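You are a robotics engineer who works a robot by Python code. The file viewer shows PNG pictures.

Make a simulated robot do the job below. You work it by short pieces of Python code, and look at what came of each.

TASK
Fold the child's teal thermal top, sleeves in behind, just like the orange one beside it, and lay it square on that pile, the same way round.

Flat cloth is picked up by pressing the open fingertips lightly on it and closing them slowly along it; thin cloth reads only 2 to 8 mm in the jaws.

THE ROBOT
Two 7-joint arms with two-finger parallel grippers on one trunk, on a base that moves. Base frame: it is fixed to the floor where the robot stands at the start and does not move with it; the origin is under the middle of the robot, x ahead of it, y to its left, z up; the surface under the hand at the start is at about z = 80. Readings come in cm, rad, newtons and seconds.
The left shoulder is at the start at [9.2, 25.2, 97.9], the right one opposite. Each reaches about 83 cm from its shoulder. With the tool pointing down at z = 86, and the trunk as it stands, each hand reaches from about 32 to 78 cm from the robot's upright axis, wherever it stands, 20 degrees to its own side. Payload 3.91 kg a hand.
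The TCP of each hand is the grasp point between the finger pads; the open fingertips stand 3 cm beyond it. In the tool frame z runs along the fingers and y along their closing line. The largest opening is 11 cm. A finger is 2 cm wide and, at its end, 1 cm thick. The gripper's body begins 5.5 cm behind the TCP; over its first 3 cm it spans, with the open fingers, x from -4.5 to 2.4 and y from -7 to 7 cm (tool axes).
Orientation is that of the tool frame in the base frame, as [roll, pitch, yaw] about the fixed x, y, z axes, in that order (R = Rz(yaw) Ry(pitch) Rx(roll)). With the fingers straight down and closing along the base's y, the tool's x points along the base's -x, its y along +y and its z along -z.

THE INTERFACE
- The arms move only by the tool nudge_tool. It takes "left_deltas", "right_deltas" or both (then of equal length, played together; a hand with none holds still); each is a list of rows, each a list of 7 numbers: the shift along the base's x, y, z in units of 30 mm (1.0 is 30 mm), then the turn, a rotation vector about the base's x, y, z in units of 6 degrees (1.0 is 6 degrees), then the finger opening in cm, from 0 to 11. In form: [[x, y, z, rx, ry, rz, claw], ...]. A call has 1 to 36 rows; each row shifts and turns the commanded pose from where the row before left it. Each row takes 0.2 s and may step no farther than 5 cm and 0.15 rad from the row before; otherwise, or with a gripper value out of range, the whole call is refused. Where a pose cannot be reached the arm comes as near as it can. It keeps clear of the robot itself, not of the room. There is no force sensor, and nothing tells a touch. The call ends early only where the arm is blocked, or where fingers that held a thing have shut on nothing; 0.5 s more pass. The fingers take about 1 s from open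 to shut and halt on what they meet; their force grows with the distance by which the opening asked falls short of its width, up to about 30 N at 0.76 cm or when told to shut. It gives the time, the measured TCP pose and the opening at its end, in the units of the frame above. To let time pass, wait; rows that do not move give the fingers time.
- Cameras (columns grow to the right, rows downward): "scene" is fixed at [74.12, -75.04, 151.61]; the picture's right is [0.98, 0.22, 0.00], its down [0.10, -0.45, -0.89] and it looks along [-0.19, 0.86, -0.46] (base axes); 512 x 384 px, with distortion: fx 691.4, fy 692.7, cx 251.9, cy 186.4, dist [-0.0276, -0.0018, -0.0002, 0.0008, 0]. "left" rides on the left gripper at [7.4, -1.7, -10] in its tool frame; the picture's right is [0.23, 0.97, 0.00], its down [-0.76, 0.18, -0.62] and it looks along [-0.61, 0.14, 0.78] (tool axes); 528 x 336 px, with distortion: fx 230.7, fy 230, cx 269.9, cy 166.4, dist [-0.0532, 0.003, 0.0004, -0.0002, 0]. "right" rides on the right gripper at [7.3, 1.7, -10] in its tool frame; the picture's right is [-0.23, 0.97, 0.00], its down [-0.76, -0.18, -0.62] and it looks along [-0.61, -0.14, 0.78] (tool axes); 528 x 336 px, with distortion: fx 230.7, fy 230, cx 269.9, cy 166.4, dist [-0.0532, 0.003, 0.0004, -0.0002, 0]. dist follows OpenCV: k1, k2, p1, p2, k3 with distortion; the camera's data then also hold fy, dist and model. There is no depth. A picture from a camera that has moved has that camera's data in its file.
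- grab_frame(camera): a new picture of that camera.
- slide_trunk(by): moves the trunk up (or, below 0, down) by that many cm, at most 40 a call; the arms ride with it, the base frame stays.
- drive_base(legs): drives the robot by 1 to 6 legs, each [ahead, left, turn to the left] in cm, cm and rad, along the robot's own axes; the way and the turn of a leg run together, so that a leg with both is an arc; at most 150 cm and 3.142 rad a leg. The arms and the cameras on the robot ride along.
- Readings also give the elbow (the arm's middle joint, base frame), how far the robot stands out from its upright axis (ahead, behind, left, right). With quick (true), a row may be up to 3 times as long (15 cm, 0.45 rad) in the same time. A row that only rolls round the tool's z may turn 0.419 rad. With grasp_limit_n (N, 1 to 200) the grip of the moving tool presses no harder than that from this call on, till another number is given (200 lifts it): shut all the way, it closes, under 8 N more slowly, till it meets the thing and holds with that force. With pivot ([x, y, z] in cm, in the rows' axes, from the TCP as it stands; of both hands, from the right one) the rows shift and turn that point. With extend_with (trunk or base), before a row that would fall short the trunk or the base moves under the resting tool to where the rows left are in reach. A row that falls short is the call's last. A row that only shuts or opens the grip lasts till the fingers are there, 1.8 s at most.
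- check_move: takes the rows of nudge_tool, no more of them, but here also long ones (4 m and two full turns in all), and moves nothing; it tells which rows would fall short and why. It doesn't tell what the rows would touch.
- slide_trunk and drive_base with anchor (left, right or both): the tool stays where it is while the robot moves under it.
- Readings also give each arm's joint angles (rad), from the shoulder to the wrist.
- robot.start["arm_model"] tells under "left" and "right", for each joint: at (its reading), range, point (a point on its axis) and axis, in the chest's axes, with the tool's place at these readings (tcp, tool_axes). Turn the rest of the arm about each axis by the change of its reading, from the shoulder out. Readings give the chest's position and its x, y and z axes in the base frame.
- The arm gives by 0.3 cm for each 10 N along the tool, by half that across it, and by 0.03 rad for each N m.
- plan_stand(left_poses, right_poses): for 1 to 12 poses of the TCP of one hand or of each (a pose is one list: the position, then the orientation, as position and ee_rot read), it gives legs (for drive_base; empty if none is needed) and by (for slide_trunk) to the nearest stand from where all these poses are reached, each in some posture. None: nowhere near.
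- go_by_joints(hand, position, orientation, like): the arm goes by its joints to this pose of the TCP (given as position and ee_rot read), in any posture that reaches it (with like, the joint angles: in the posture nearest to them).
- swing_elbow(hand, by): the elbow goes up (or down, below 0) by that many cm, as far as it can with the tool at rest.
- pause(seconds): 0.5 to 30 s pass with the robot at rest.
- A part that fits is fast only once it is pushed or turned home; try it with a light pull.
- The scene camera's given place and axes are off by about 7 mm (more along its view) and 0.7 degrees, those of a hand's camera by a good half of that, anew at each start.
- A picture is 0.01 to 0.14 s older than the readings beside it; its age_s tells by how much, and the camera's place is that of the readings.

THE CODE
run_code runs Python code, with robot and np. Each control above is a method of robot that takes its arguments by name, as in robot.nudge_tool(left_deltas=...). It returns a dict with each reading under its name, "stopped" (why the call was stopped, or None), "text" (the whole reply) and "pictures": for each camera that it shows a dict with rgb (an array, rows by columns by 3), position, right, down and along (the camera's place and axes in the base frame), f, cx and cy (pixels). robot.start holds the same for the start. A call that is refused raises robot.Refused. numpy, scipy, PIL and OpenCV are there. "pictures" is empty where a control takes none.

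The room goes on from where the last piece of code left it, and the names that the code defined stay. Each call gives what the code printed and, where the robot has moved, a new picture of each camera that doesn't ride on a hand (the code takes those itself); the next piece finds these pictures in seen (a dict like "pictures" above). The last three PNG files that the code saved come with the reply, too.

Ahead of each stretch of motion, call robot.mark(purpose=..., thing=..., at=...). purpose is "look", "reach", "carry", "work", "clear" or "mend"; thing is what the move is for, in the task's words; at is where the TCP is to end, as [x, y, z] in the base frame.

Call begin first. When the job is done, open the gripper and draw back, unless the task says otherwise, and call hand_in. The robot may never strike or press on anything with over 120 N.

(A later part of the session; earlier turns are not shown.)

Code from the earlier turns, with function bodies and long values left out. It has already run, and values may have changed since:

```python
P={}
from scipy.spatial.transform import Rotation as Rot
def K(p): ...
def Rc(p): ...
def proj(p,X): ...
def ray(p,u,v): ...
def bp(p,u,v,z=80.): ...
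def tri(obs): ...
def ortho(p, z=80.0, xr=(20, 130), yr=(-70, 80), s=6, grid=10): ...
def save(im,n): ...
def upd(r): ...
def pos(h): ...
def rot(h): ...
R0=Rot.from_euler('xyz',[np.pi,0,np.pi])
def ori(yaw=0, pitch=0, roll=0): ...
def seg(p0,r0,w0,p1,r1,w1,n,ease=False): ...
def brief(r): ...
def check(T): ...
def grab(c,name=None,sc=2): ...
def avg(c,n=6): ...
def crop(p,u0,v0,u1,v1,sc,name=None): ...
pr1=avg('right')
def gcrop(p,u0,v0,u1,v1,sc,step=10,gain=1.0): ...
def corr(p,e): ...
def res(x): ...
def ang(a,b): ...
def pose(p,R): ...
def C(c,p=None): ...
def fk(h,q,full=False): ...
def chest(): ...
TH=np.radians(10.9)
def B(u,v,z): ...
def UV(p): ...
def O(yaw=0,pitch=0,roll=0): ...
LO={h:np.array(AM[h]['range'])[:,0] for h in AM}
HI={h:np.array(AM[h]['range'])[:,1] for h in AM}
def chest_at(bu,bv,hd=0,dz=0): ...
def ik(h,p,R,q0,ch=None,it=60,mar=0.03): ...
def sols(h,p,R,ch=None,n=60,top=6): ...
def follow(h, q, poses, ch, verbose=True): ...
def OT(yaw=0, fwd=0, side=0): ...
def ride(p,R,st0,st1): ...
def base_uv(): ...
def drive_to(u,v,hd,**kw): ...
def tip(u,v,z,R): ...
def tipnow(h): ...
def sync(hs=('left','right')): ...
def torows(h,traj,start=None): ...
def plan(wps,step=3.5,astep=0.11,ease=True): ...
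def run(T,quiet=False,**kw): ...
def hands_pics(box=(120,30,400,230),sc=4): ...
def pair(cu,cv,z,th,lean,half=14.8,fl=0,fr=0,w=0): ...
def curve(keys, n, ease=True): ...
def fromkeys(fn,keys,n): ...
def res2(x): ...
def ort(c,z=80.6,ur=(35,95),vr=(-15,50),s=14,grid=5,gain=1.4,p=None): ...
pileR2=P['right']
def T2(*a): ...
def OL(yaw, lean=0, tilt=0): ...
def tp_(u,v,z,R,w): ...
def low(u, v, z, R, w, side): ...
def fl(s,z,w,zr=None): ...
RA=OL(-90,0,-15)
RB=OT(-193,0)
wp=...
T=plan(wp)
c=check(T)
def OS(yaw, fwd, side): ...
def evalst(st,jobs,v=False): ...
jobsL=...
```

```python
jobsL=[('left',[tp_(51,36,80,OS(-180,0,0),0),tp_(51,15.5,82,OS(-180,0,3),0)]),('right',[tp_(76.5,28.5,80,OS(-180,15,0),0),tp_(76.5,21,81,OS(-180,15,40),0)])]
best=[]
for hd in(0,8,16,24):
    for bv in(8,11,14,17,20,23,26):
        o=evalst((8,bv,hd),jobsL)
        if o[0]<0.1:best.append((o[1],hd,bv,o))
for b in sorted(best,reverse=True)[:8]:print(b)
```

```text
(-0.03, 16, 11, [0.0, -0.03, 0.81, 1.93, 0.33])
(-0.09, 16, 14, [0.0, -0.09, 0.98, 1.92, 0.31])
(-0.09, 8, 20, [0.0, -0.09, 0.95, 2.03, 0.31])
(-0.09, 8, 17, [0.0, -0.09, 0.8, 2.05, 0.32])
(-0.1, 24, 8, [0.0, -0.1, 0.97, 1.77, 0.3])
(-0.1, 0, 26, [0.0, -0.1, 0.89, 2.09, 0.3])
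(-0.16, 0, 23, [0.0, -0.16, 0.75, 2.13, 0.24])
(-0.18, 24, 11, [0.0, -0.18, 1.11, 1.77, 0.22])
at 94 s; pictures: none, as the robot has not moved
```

```python
RN=OS(-180,0,0);RF=OS(-180,15,0)
robot.mark(purpose='reach',thing='left sleeve and left hem corner of the teal top',at=list(map(float,tip(51,36,86,RN))))
drive_to(8,14.5,14);sync()
T=plan([{'left':tp_(51,36.2,86,RN,4),'right':tp_(76.5,28.7,86,RF,3.5)}]);c=check(T)
if 'every row' in c['text']:
    run(T);avg('left',3);avg('right',3)
    save(ort('left',z=80.6,ur=(40,62),vr=(22,48),s=32,grid=2,gain=1.3),'l.png');save(ort('right',z=80.4,ur=(64,86),vr=(18,44),s=32,grid=2,gain=1.3),'r.png')
```

```text
t 95.6 stopped None
  left [35.38, 53.7, 103.92] [3.14, -0.002, 0.43] 6.11 elbow [14.31, 71.68, 109.31] [2.662, 0.806, -1.325, 1.892, 2.08, -1.979, -1.911]
  right [62.61, 37.5, 112.03] [2.937, -0.242, 1.156] 6.02 elbow [49.8, 8.58, 115.8] [2.775, 0.082, -1.454, 0.925, -1.454, 1.822, 0.175]
  base [5.62, 15.71, 0.431] chest [12.33, 18.83, 99.01] [-23.7, 27.8]
base uv (np.float64(8.5), np.float64(14.4), np.float64(13.8))
9 rows: every row is in reach
t 98.4 stopped None
  left [43.14, 45.19, 88.98] [-3.14, 0.002, 0.192] 4.0 elbow [23.39, 68.4, 103.51] [2.402, 0.56, -1.471, 1.932, 1.789, -1.7, -1.988]
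  right [68.92, 42.47, 88.94] [3.138, -0.265, 0.19] 3.49 elbow [52.82, 12.99, 104.1] [2.414, 0.002, -1.627, 0.859, -1.621, 1.539, 1.096]
  base [5.62, 15.7, 0.431] chest [12.36, 18.84, 98.9] [-23.7, 27.8]
  tips [50.9  36.22 85.98] [76.49 28.66 86.04]
at 98 s; pictures: scene, l.png, r.png
```

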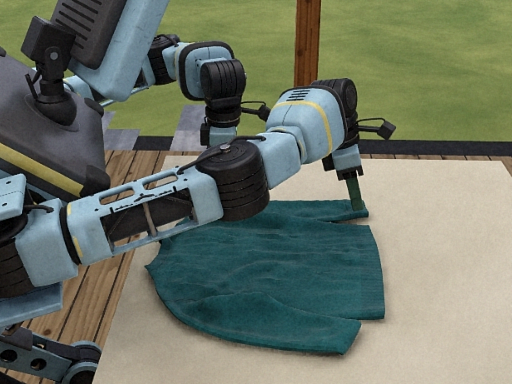

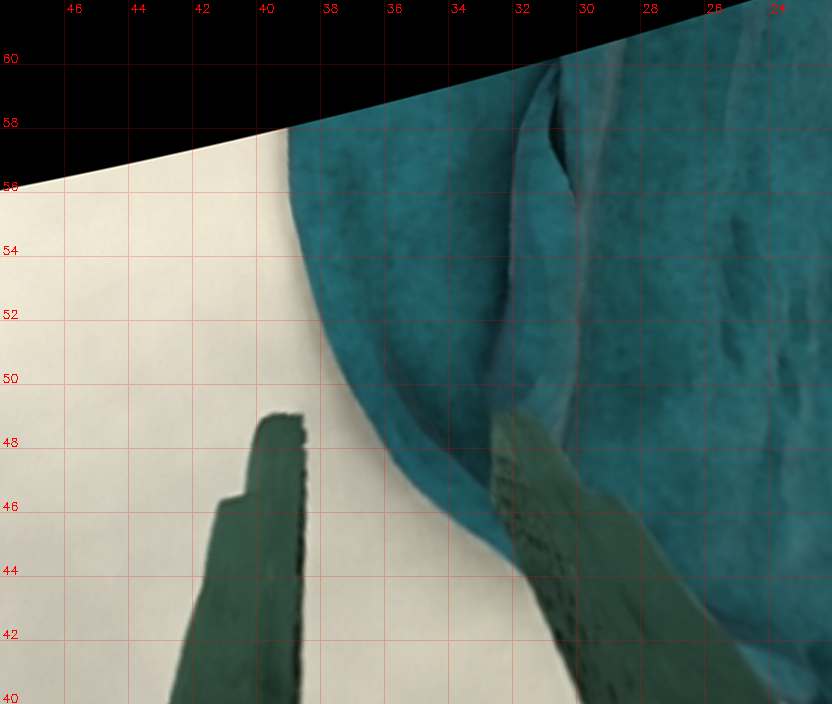

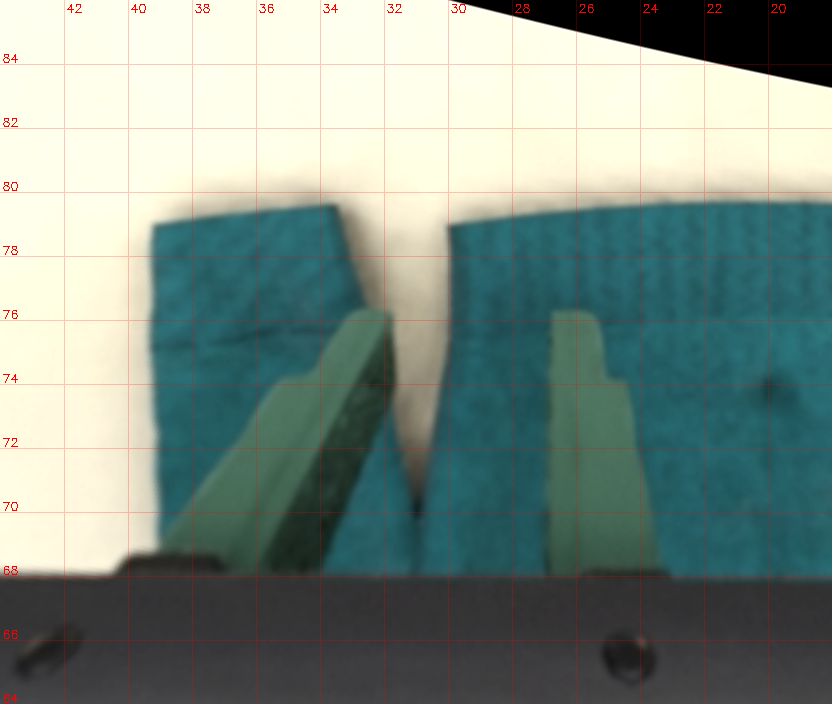

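```python
def pad(u,v,z,R,w,dirv):
    # pose with the pad edge of the finger that lies toward table direction dirv (2-vector in U,V) at (u,v,z)
    y=UV(R.apply([0,1,0]));s=1 if y[:2]@np.array(dirv,float)>0 else -1
    return low(u,v,z,R,w,s)
RN=OS(-170,0,0);RF=OS(-180,15,0);IN=(0,-1)
robot.mark(purpose='reach',thing='left sleeve and left hem corner of the teal top',at=list(map(float,pad(51.4,34.4,79.9,RN,4,IN)[0])))
T=plan([{'left':pad(51.4,34.4,79.9,RN,4,IN),'right':pad(76.6,27.1,80.2,RF,3.2,IN),'n':5},
        {'left':pad(51.4,34.4,79.9,RN,0,IN),'right':pad(76.6,27.1,80.2,RF,0,IN),'n':10,'ease':False},{'left':(None,None,0),'right':(None,None,0)}])
c=check(T)
if 'every row' in c['text']:
    run(T);hands_pics((100,0,440,240),3)
```

```text
16 rows: every row is in reach
t 102.1 stopped None
  left [43.88, 43.49, 83.04] [3.14, -0.001, 0.366] 0.26 elbow [24.82, 67.68, 100.7] [2.311, 0.52, -1.548, 1.951, 1.672, -1.602, -1.773]
  right [69.29, 40.91, 83.22] [3.138, -0.263, 0.19] 0.38 elbow [54.4, 10.8, 101.3] [2.332, 0.08, -1.665, 0.99, -1.67, 1.459, 1.159]
  base [5.62, 15.7, 0.431] chest [12.32, 18.83, 98.95] [-23.7, 27.8]
  tips [51.32 34.4  80.04] [76.56 27.06 80.32]
at 102 s; pictures: scene, l.png, r.png
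```

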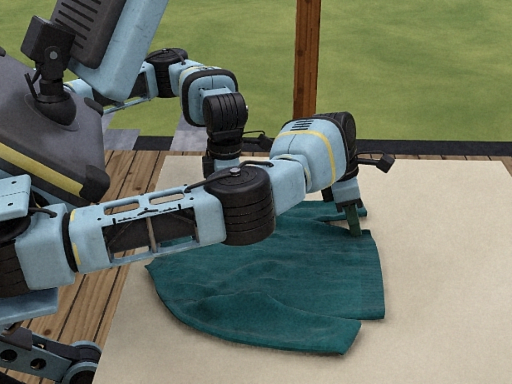

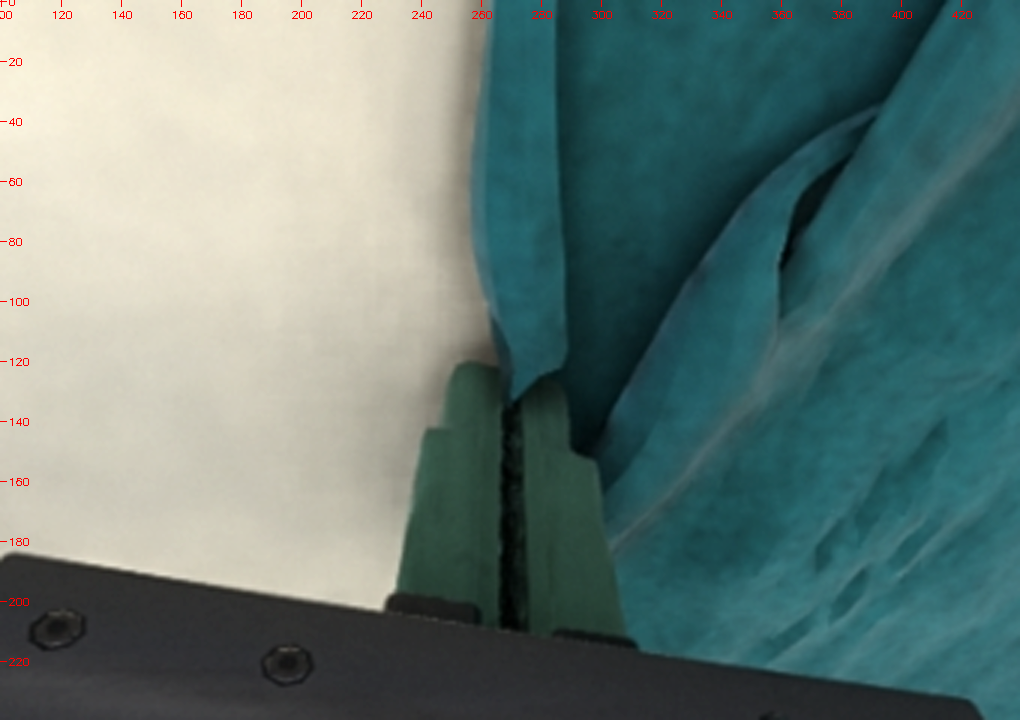

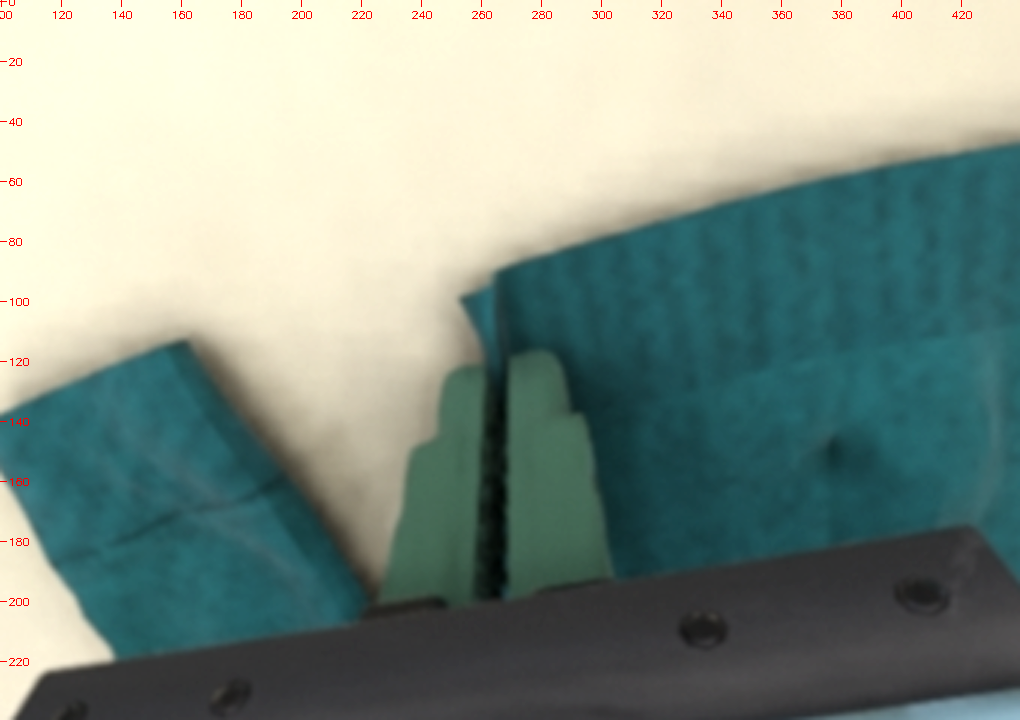

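```python
def arcfold(spec,n):
    T={h:[] for h in spec}
    for i in range(1,n+1):
        t=i/n;t=0.5*t+0.5*(0.5-0.5*np.cos(np.pi*t));a=np.pi*t;s=(1-np.cos(a))/2
        for h,(p0,p1,H,o0,o1,fn) in spec.items():
            p0=np.array(p0,float);p1=np.array(p1,float);p=p0+(p1-p0)*s;p[2]+=H*np.sin(a)
            R=fn(*(np.array(o0,float)+(np.array(o1,float)-o0)*t));T[h].append(tp_(*p,R,0))
    return T
T=arcfold({'left':((51.4,34.4,80.0),(51.4,16.5,82.3),7.5,(-170,0,0),(-185,0,6),OS),'right':((76.6,27.1,80.3),(76.6,21.3,81.6),2.6,(-180,15,0),(-180,12,40),OS)},18)
c=check(T)
if 'every row' in c['text']:
    robot.mark(purpose='work',thing='fold the left side of the teal top in behind',at=list(map(float,T['left'][-1][0])))
    run(T);hands_pics((0,0,528,336),2);save(gcrop(avg('scene',3),130,170,410,370,4,10,1.5),'s.png')
```

```text
18 rows: every row is in reach
t 106.2 stopped None
  left [47.34, 25.6, 85.33] [-3.037, 0.006, 0.103] 0.26 elbow [34.69, 51.6, 103.9] [2.4, -0.054, -1.562, 1.611, 1.738, -1.667, -1.808]
  right [70.94, 33.34, 83.89] [-2.431, -0.159, 0.05] 0.38 elbow [57.39, -7.51, 95.59] [2.119, 0.646, -1.415, 1.494, -1.52, 0.948, 1.126]
  base [5.62, 15.7, 0.431] chest [12.33, 18.78, 99.05] [-23.7, 27.8]
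  tips [51.34 16.5  82.35] [76.59 21.21 81.64]
at 106 s; pictures: scene, l.png, r.png, s.png
```

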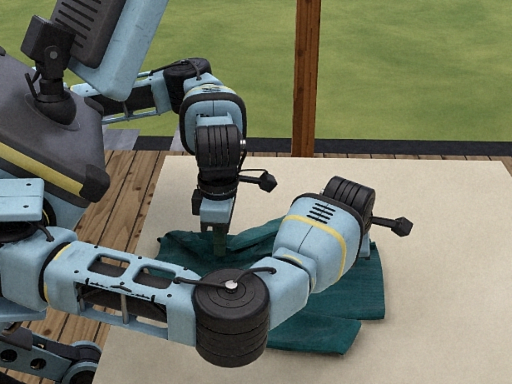

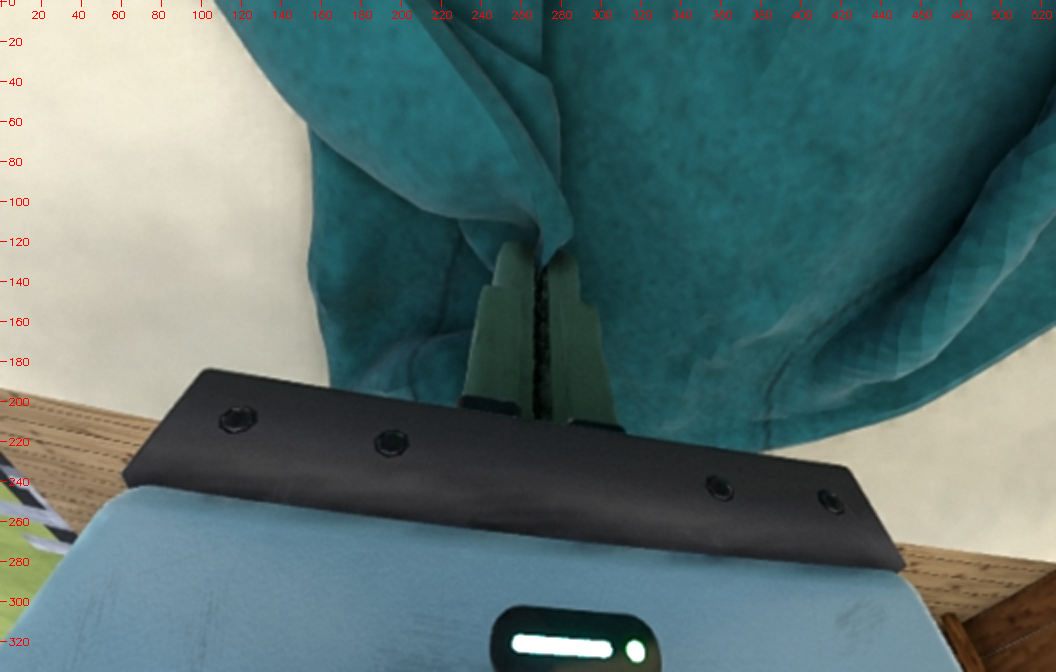

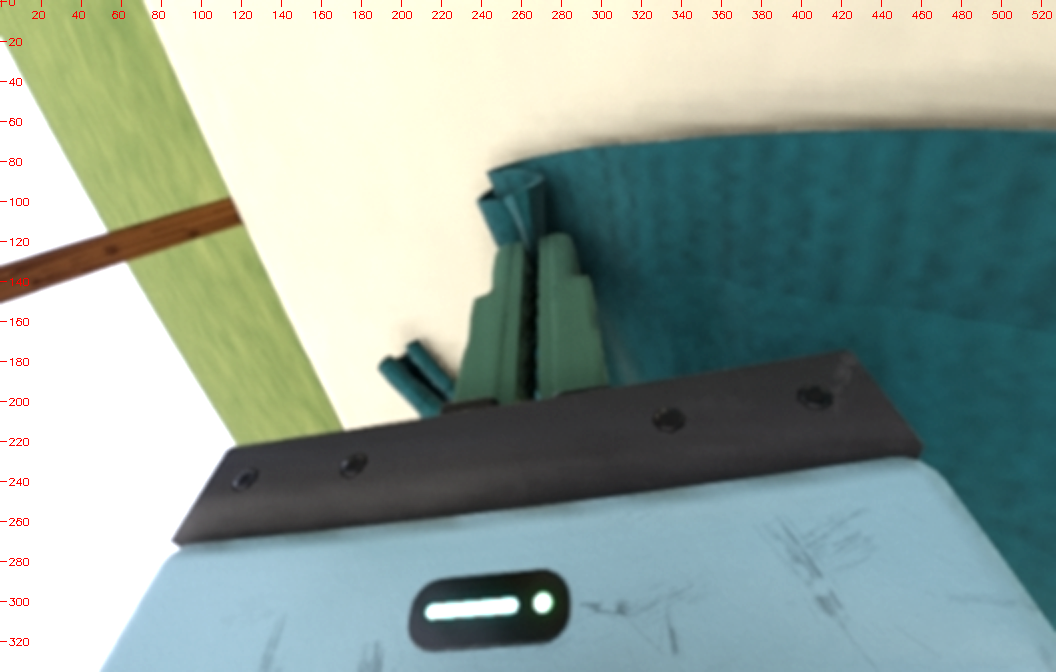

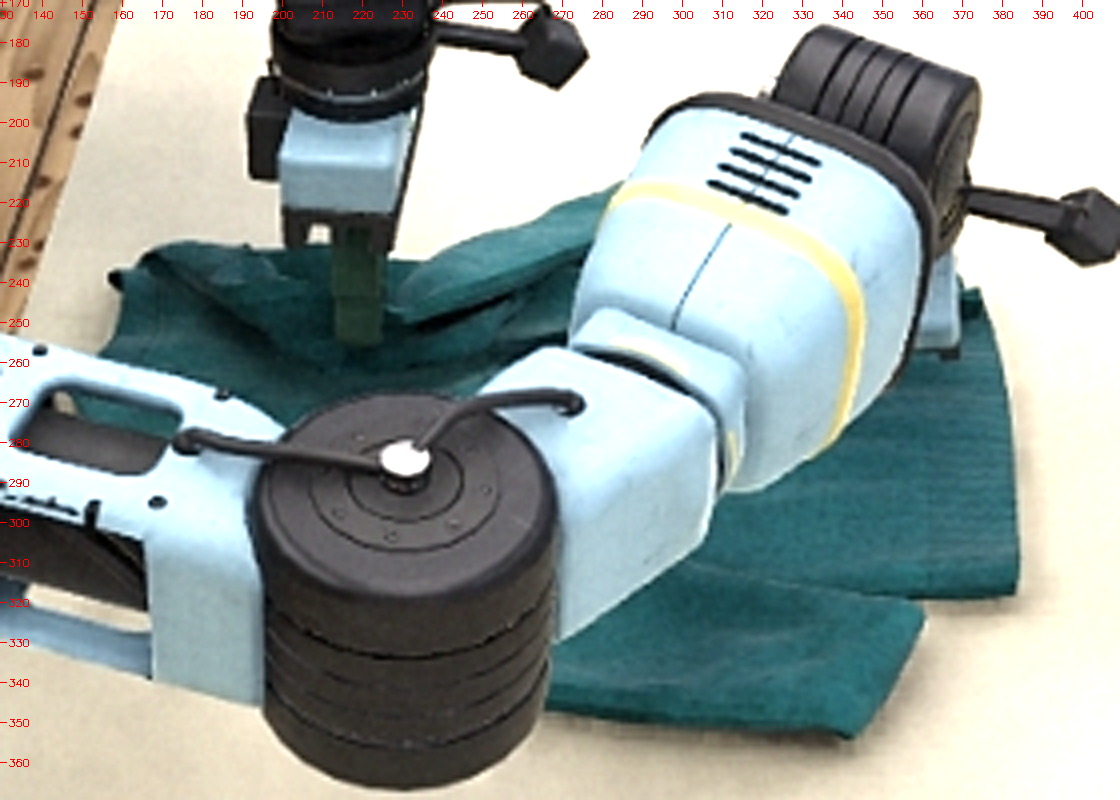

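```python
save(ort('left',z=80.7,ur=(36,64),vr=(2,36),s=26,grid=2,gain=1.4),'l.png')
cr=C('right')
for uv in[(244,85),(239,99),(270,90),(255,122),(205,170),(190,180)]:print(uv,[UV(bp(cr,*uv,z)).round(1).tolist() for z in(80.3,81,81.7)])
save(gcrop(P['right'],170,60,330,210,6,10,1.6),'r.png');save(ort('scene',ur=(30,90)),'o.png')
```

```text
(244, 85) [[79.7, 23.9, 80.3], [79.8, 23.0, 81.0], [79.9, 22.2, 81.7]]
(239, 99) [[78.7, 24.9, 80.3], [78.9, 24.0, 81.0], [79.0, 23.1, 81.7]]
(270, 90) [[79.1, 21.4, 80.3], [79.3, 20.7, 81.0], [79.4, 20.0, 81.7]]
(255, 122) [[76.9, 23.8, 80.3], [77.1, 22.9, 81.0], [77.4, 22.1, 81.7]]
(205, 170) [[70.4, 35.6, 80.3], [71.0, 34.0, 81.0], [71.7, 32.5, 81.7]]
(190, 180) [[67.5, 41.9, 80.3], [68.3, 39.9, 81.0], [69.2, 38.0, 81.7]]
at 106 s; pictures: l.png, r.png, o.png
```

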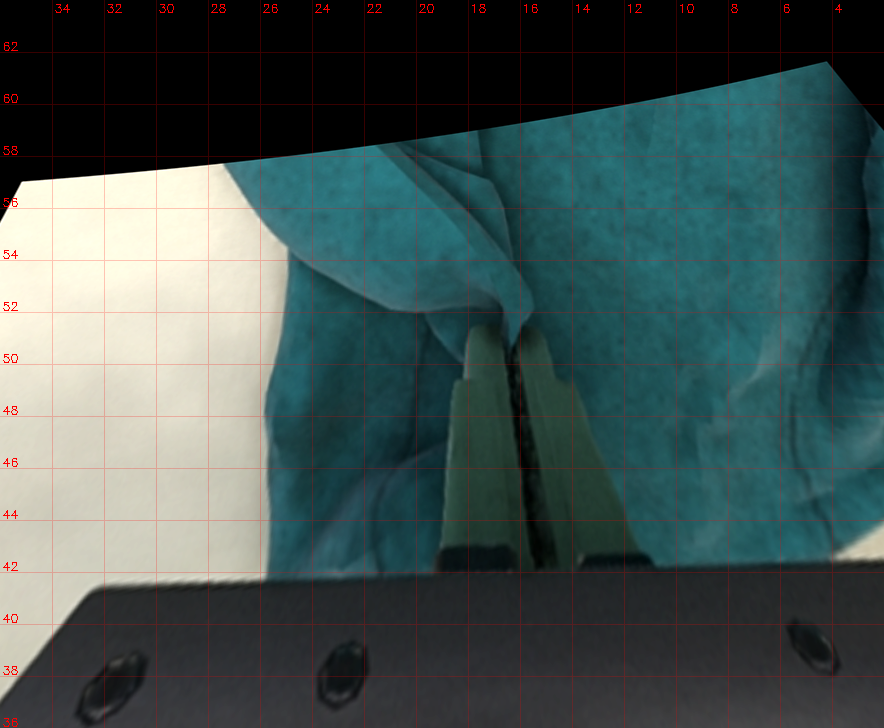

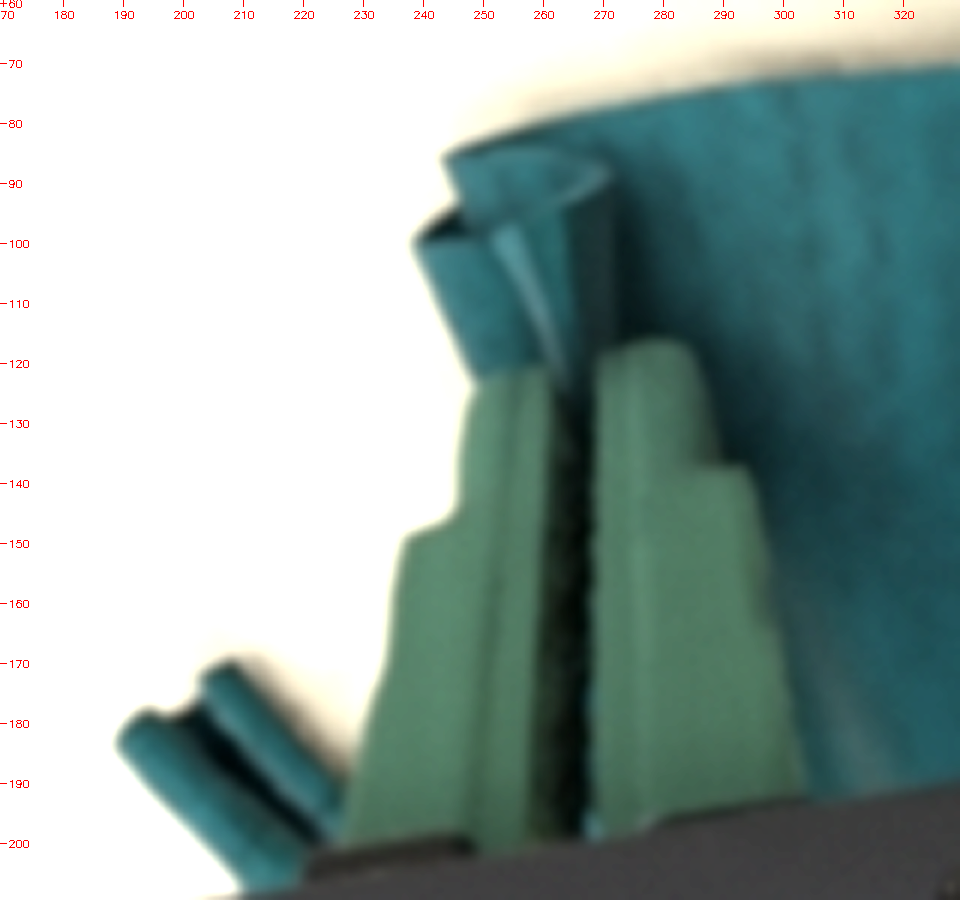

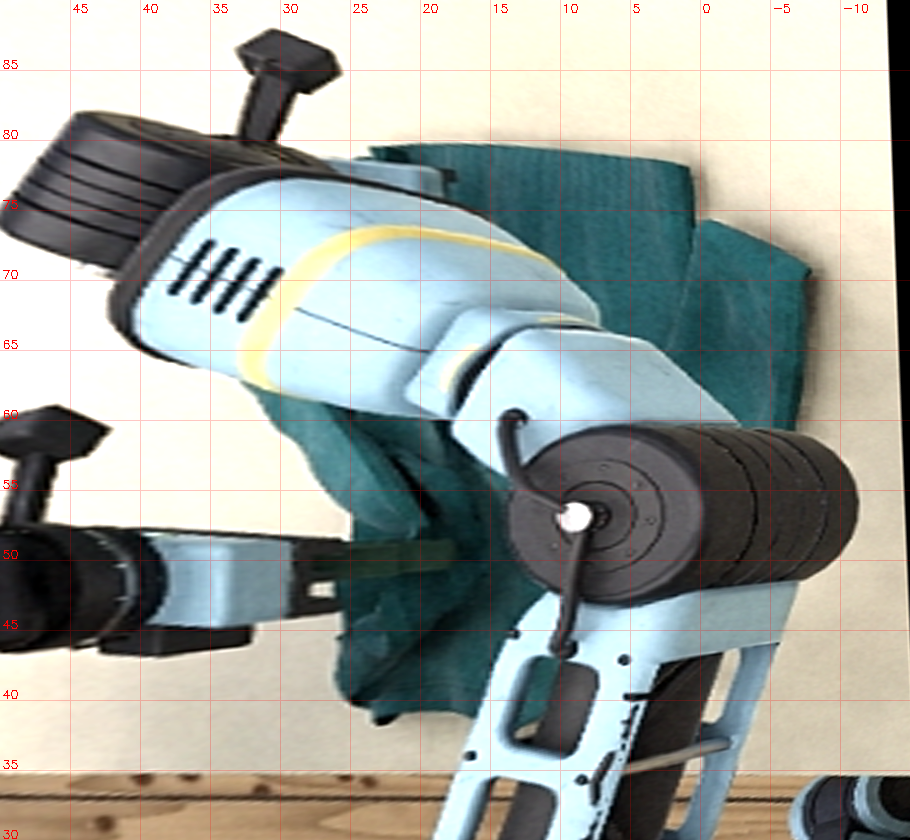

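```python
RF1=OS(-180,12,40);RN1=OS(-185,0,6)
wp=[{'right':pad(76.6,21.0,81.6,RF1,2.2,IN),'left':tp_(51.4,16.3,82.3,RN1,3),'n':4,'ease':False},
    {'right':pad(76,16.5,85,RF1,2.5,IN),'left':tp_(51.6,16,87,RN1,3.5),'n':3,'ease':False},
    {'right':(B(66,2,110),OS(-180,18,15),4),'left':tp_(64,33,98,OS(-180,8,0),5),'ease':False}]
T=plan(wp);c=check(T)
if 'every row' in c['text']:
    robot.mark(purpose='clear',thing='left side fold of the teal top',at=list(map(float,T['left'][-1][0])))
    run(T);avg('scene');avg('left',3);avg('right',3)
    save(gcrop(P['scene'],130,170,410,370,4,10,1.5),'s.png');save(ort('left',ur=(35,85),vr=(0,48),s=18,z=80.8),'l.png');save(ort('scene',ur=(30,90)),'o.png')
```

```text
15 rows: every row is in reach
t 109.9 stopped None
  left [56.07, 44.42, 100.99] [3.14, -0.14, 0.192] 4.86 elbow [29.2, 59.89, 109.28] [2.559, 0.237, -1.405, 1.281, 1.726, -1.801, -2.3]
  right [64.35, 14.35, 110.04] [-2.866, -0.304, 0.103] 3.97 elbow [52.79, -15.9, 110.02] [2.724, 0.86, -1.33, 1.667, -1.333, 1.777, 1.187]
  base [5.62, 15.7, 0.431] chest [12.34, 18.83, 98.93] [-23.7, 27.8]
  tips [63.88 33.01 98.02] [ 66.83   2.66 107.29]
at 110 s; pictures: scene, s.png, l.png, o.png
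```

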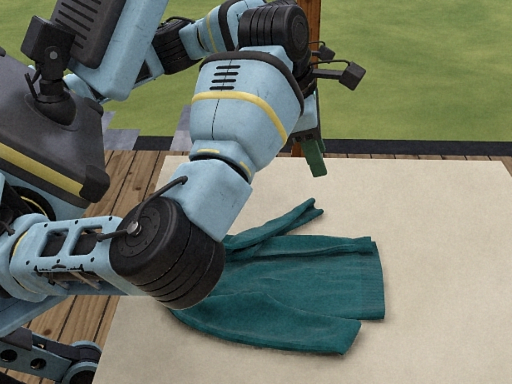

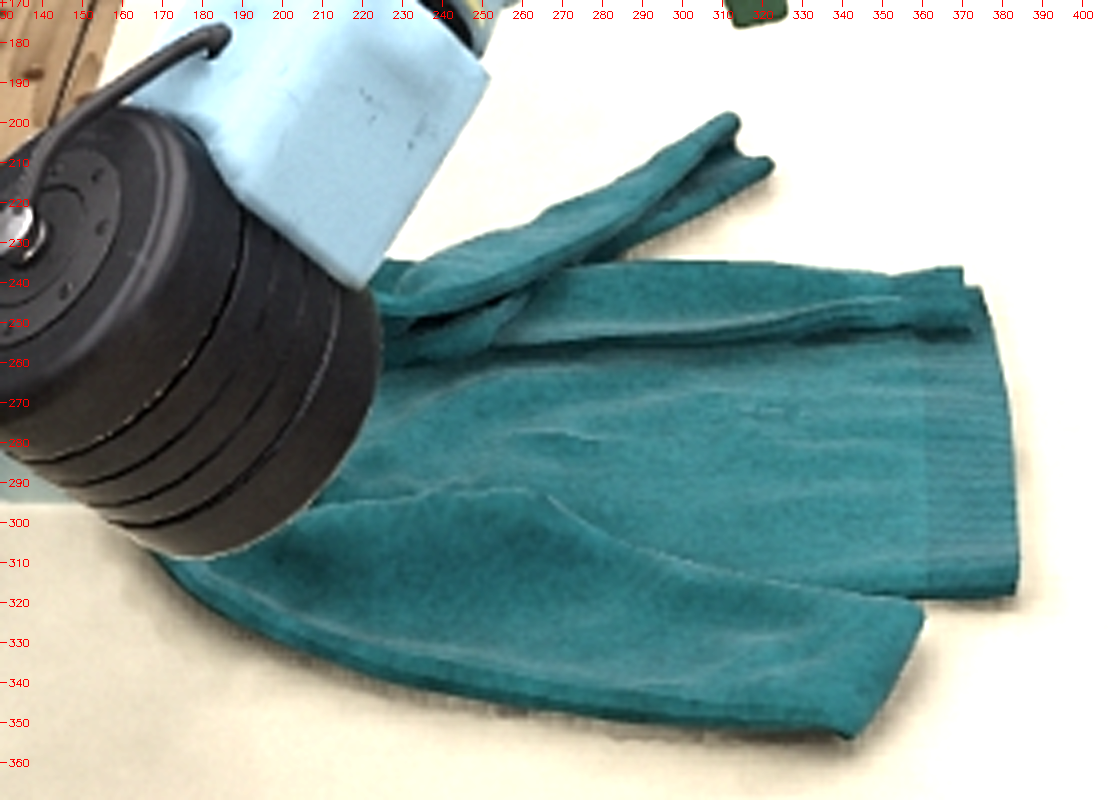

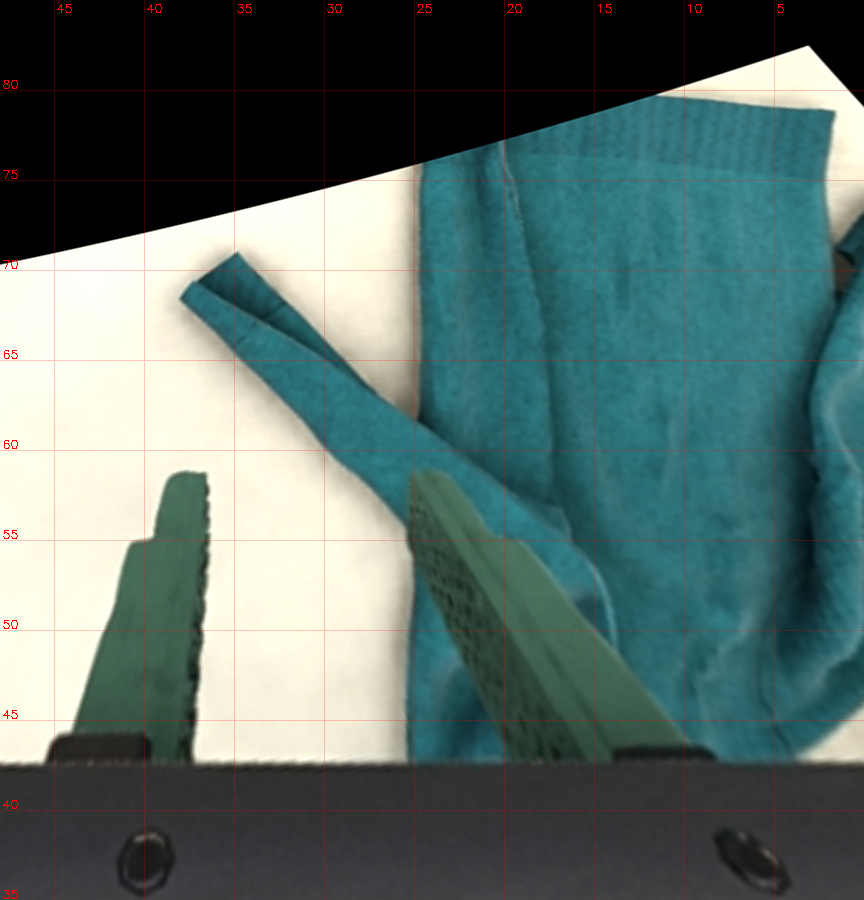

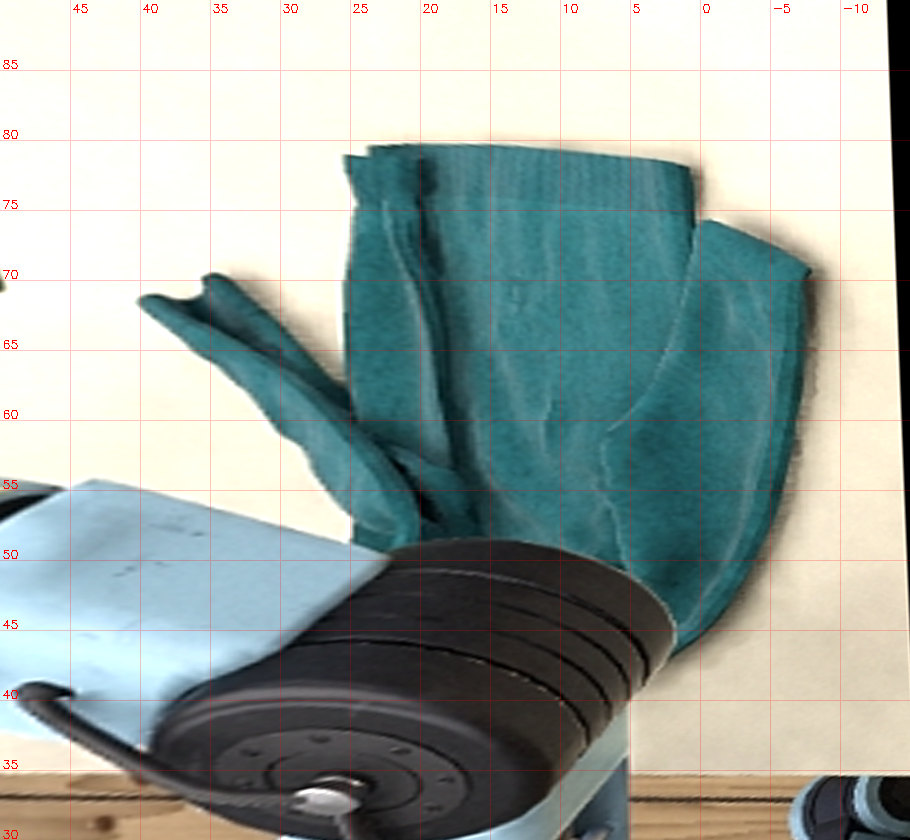

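```python
RC=OS(-135,8,0)
robot.mark(purpose='reach',thing='left cuff of the teal top',at=list(map(float,tip(68.1,34.3,80.1,RC))))
T=plan([{'left':tp_(68.1,34.3,84.5,RC,6.3),'ease':False,'step':2.5},{'left':tp_(68.1,34.3,80.05,RC,6.3),'n':4},{'left':tp_(68.0,34.2,80.1,RC,0),'n':8,'ease':False}])
T['left']=T['left'][:-8]+[tp_(68.1-0.03*i,34.3-0.03*i,80.05,RC,max(0,6.3-0.8*i)) for i in range(1,9)]+[tp_(67.86,34.06,80.05,RC,0)]
c=check(T)
if 'every row' in c['text']:
    run(T);save(gcrop(avg('left',3),100,0,440,240,3,20,1.4),'l.png')
```

```text
21 rows: every row is in reach
t 120.0 stopped None
  left [59.64, 46.23, 83.08] [3.042, -0.094, 0.983] 0.61 elbow [30.49, 61.41, 100.61] [2.306, 0.265, -1.581, 1.326, 1.555, -1.508, -1.534]
  right [64.38, 14.36, 110.0] [-2.864, -0.304, 0.101] 3.97 elbow [52.79, -15.9, 110.02] [2.724, 0.86, -1.33, 1.665, -1.333, 1.777, 1.187]
  base [5.62, 15.7, 0.431] chest [12.34, 18.83, 98.9] [-23.7, 27.8]
  tips [67.72 34.11 80.11] [ 66.87   2.67 107.25]
at 120 s; pictures: scene, l.png
```

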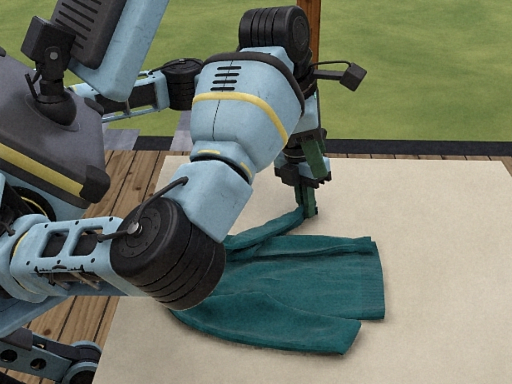

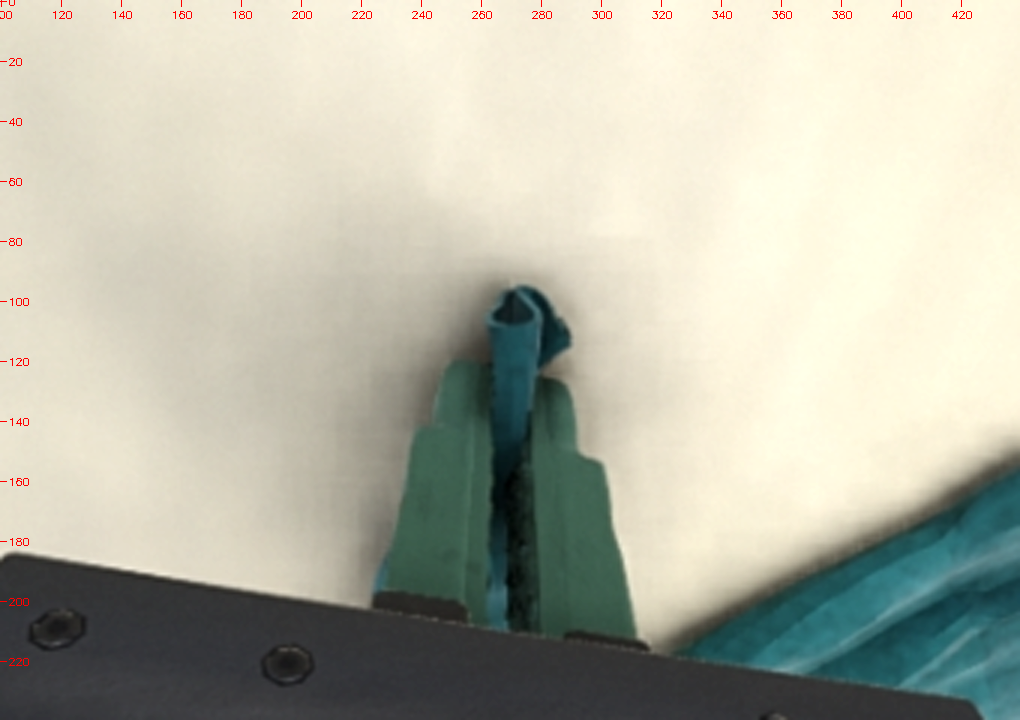

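```python
robot.mark(purpose='work',thing='lay the left sleeve of the teal top down the back',at=list(map(float,tip(75.5,18.3,81.8,OS(-177,12,0)))))
run(plan([{'left':tp_(67.6,33.6,83,RC,0),'n':3}]),quiet=True)
drive_to(8.5,16.5,-14,anchor='left');sync()
def cuffL(u,v,z,yaw,fw): return {'left':tp_(u,v,z,OS(yaw,fw,0),0)}
t0=tipnow('left')
T=fromkeys(cuffL,[(*t0,-135,8),(70,29.5,86.5,-147,9),(73.8,23,86,-165,11),(75.6,18.3,83.5,-177,12),(75.8,18.3,81.6,-177,12)],14);c=check(T)
if 'every row' in c['text']:
    run(T);save(gcrop(avg('left',3),0,0,528,336,2,20,1.4),'l.png');save(ort('scene',ur=(30,90),p=avg('scene',3)),'o.png')
```

```text
t 125.6 stopped None
  left [59.79, 45.05, 85.96] [3.046, -0.1, 0.963] 0.58 elbow [37.19, 67.8, 101.2] [2.386, 1.019, -1.573, 1.904, 1.576, -1.62, -1.236]
  right [56.18, -11.47, 110.01] [-2.864, -0.304, -0.396] 3.97 elbow [31.5, -32.61, 110.0] [2.723, 0.86, -1.33, 1.667, -1.333, 1.775, 1.187]
  base [4.84, 17.94, -0.063] chest [12.61, 17.33, 98.97] [-23.6, 27.8]
base uv (np.float64(8.1), np.float64(16.7), np.float64(-14.5))
14 rows: every row is in reach
t 128.9 stopped None
  left [70.32, 32.12, 84.49] [3.128, -0.208, 0.246] 0.58 elbow [46.61, 55.01, 101.09] [2.328, 0.543, -1.583, 1.442, 1.471, -1.541, -1.932]
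  right [56.18, -11.51, 110.01] [-2.864, -0.304, -0.396] 3.97 elbow [31.6, -32.6, 109.99] [2.723, 0.86, -1.33, 1.667, -1.333, 1.775, 1.187]
  base [4.84, 17.93, -0.063] chest [12.62, 17.29, 98.95] [-23.6, 27.8]
  tips [75.75 18.24 81.55] [ 54.16 -21.72 107.26]
at 129 s; pictures: scene, l.png, o.png
```

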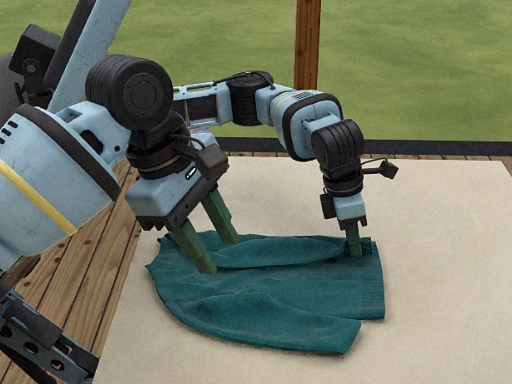

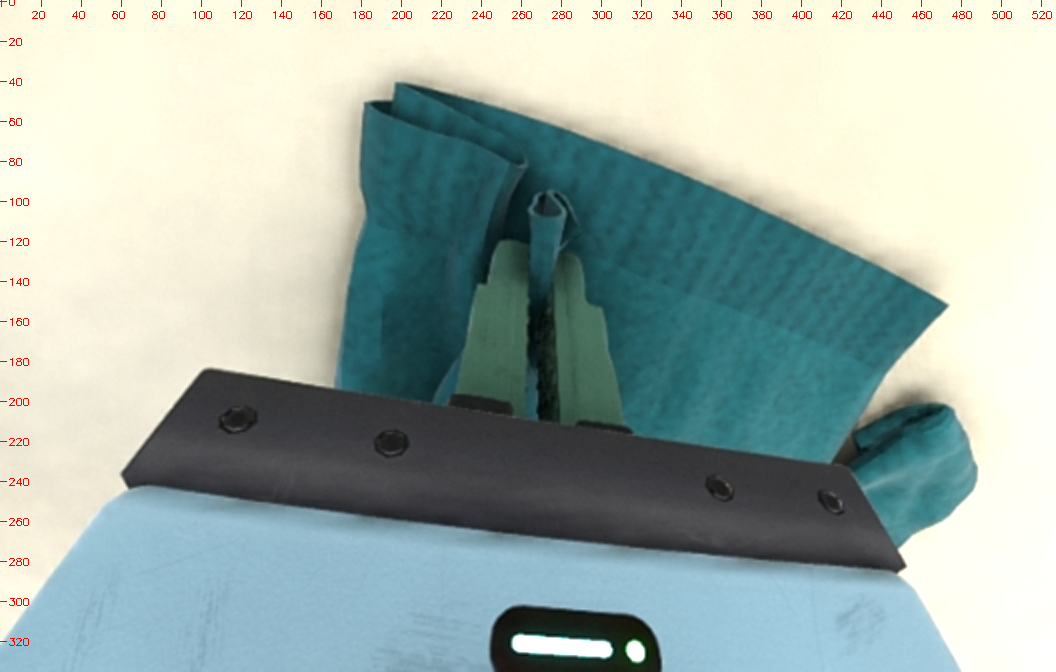

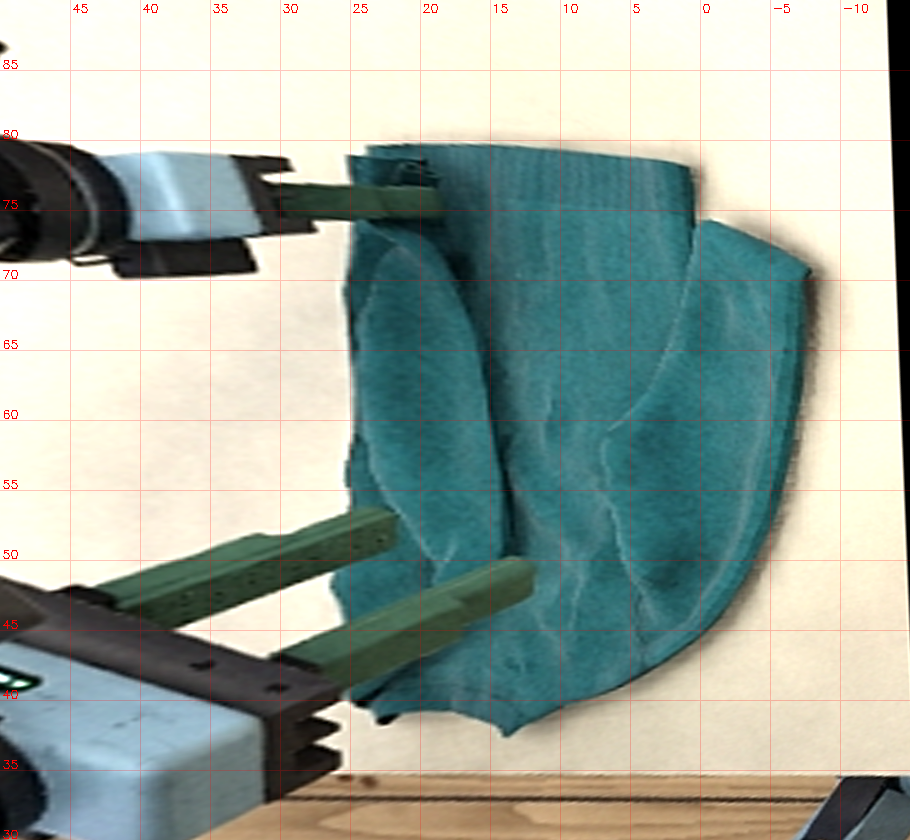

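```python
RN=OS(-190,0,0);RF=OS(-180,15,0)
wp=[{'left':tp_(75.8,18.2,81.6,OS(-177,12,0),3),'right':tp_(53.5,-18,104,OS(-200,12,8),4),'n':3,'ease':False},
    {'left':tp_(75.8,17,86,OS(-178,12,0),3.2),'right':tp_(52,-12,97,OS(-195,6,4),4),'n':2,'ease':False},
    {'left':tp_(76.2,2.5,87,RF,3.2),'right':tp_(50,-3,87,RN,4)}]
T=plan(wp);c=check(T)
if 'every row' in c['text']:
    robot.mark(purpose='reach',thing='right sleeve and right hem corner of the teal top',at=list(map(float,T['right'][-1][0])))
    run(T);avg('left',3);avg('right',3)
    save(ort('right',z=80.6,ur=(36,62),vr=(-12,28),s=24,grid=2,gain=1.3),'r.png');save(ort('left',z=80.4,ur=(62,86),vr=(-12,28),s=24,grid=2,gain=1.3),'l.png')
```

```text
11 rows: every row is in reach
t 131.6 stopped None
  left [73.61, 16.63, 89.89] [3.141, -0.262, 0.19] 3.3 elbow [48.4, 38.5, 104.08] [2.405, 0.038, -1.574, 0.904, 1.482, -1.578, -2.028]
  right [49.69, 6.49, 90.0] [-3.14, 0.002, 0.017] 3.97 elbow [41.39, -23.01, 105.31] [2.456, 0.494, -1.503, 1.93, -1.306, 1.663, 1.372]
  base [4.84, 17.93, -0.063] chest [12.6, 17.29, 99.01] [-23.6, 27.8]
  tips [76.2   2.41 86.99] [50.02 -3.02 87.  ]
at 132 s; pictures: scene, r.png, l.png
```

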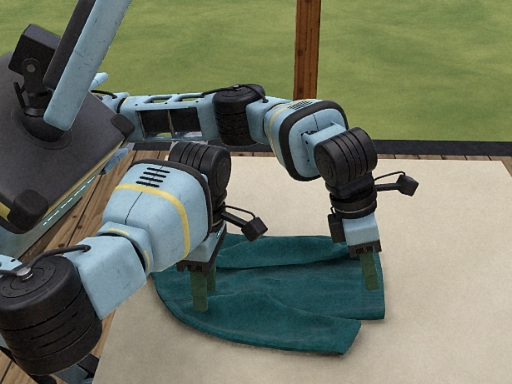

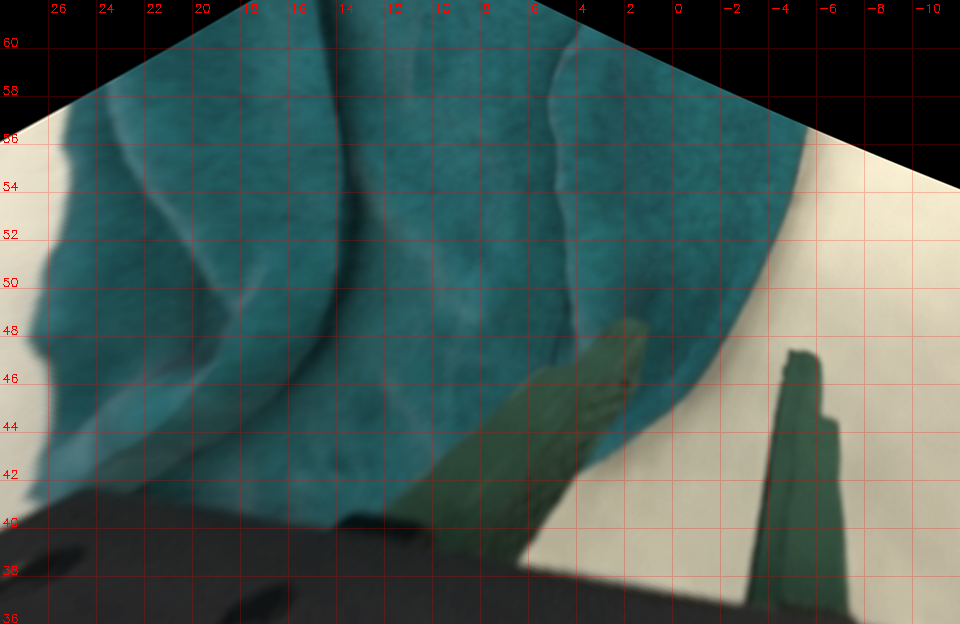

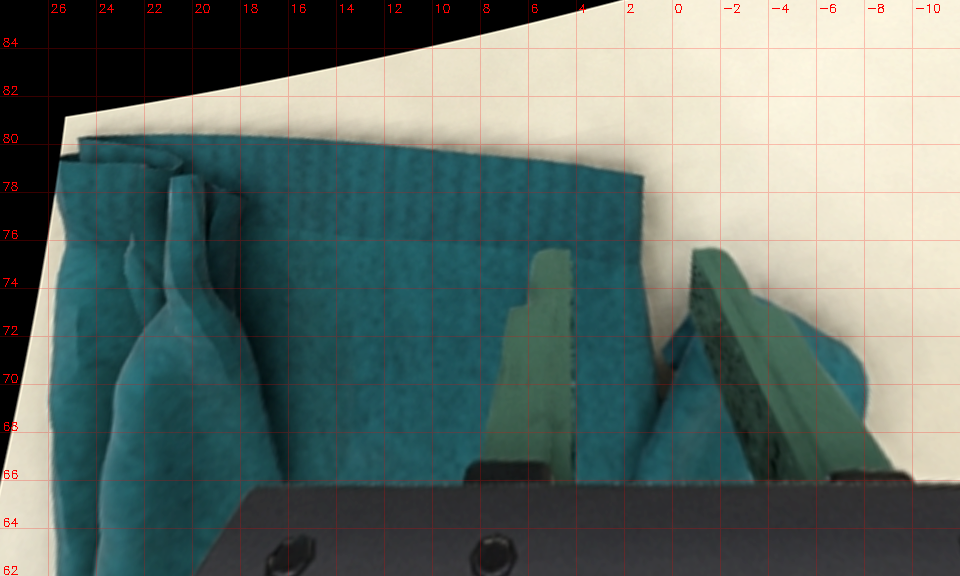

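```python
RN=OS(-195,0,0);IN=(0,1)
T=plan([{'right':pad(50.5,0.0,79.9,RN,4,IN),'left':pad(76.4,3.7,80.2,RF,2.8,IN),'n':5},
        {'right':pad(50.5,0.0,79.9,RN,0,IN),'left':pad(76.4,3.7,80.2,RF,0,IN),'n':10,'ease':False},{'left':(None,None,0),'right':(None,None,0)}])
c=check(T)
if 'every row' in c['text']:
    run(T);hands_pics((100,0,440,240),3)
```

```text
16 rows: every row is in reach
t 134.9 stopped None
  left [73.45, 17.84, 83.32] [3.138, -0.267, 0.19] 0.32 elbow [49.02, 40.8, 100.88] [2.313, 0.11, -1.625, 1.028, 1.431, -1.478, -1.96]
  right [49.57, 9.42, 83.2] [-3.138, -0.005, -0.075] 0.26 elbow [43.1, -20.81, 102.29] [2.36, 0.421, -1.597, 1.944, -1.44, 1.548, 1.531]
  base [4.84, 17.92, -0.063] chest [12.52, 17.28, 99.01] [-23.6, 27.8]
  tips [76.29  3.62 80.43] [50.47 -0.12 80.2 ]
at 135 s; pictures: scene, l.png, r.png
```

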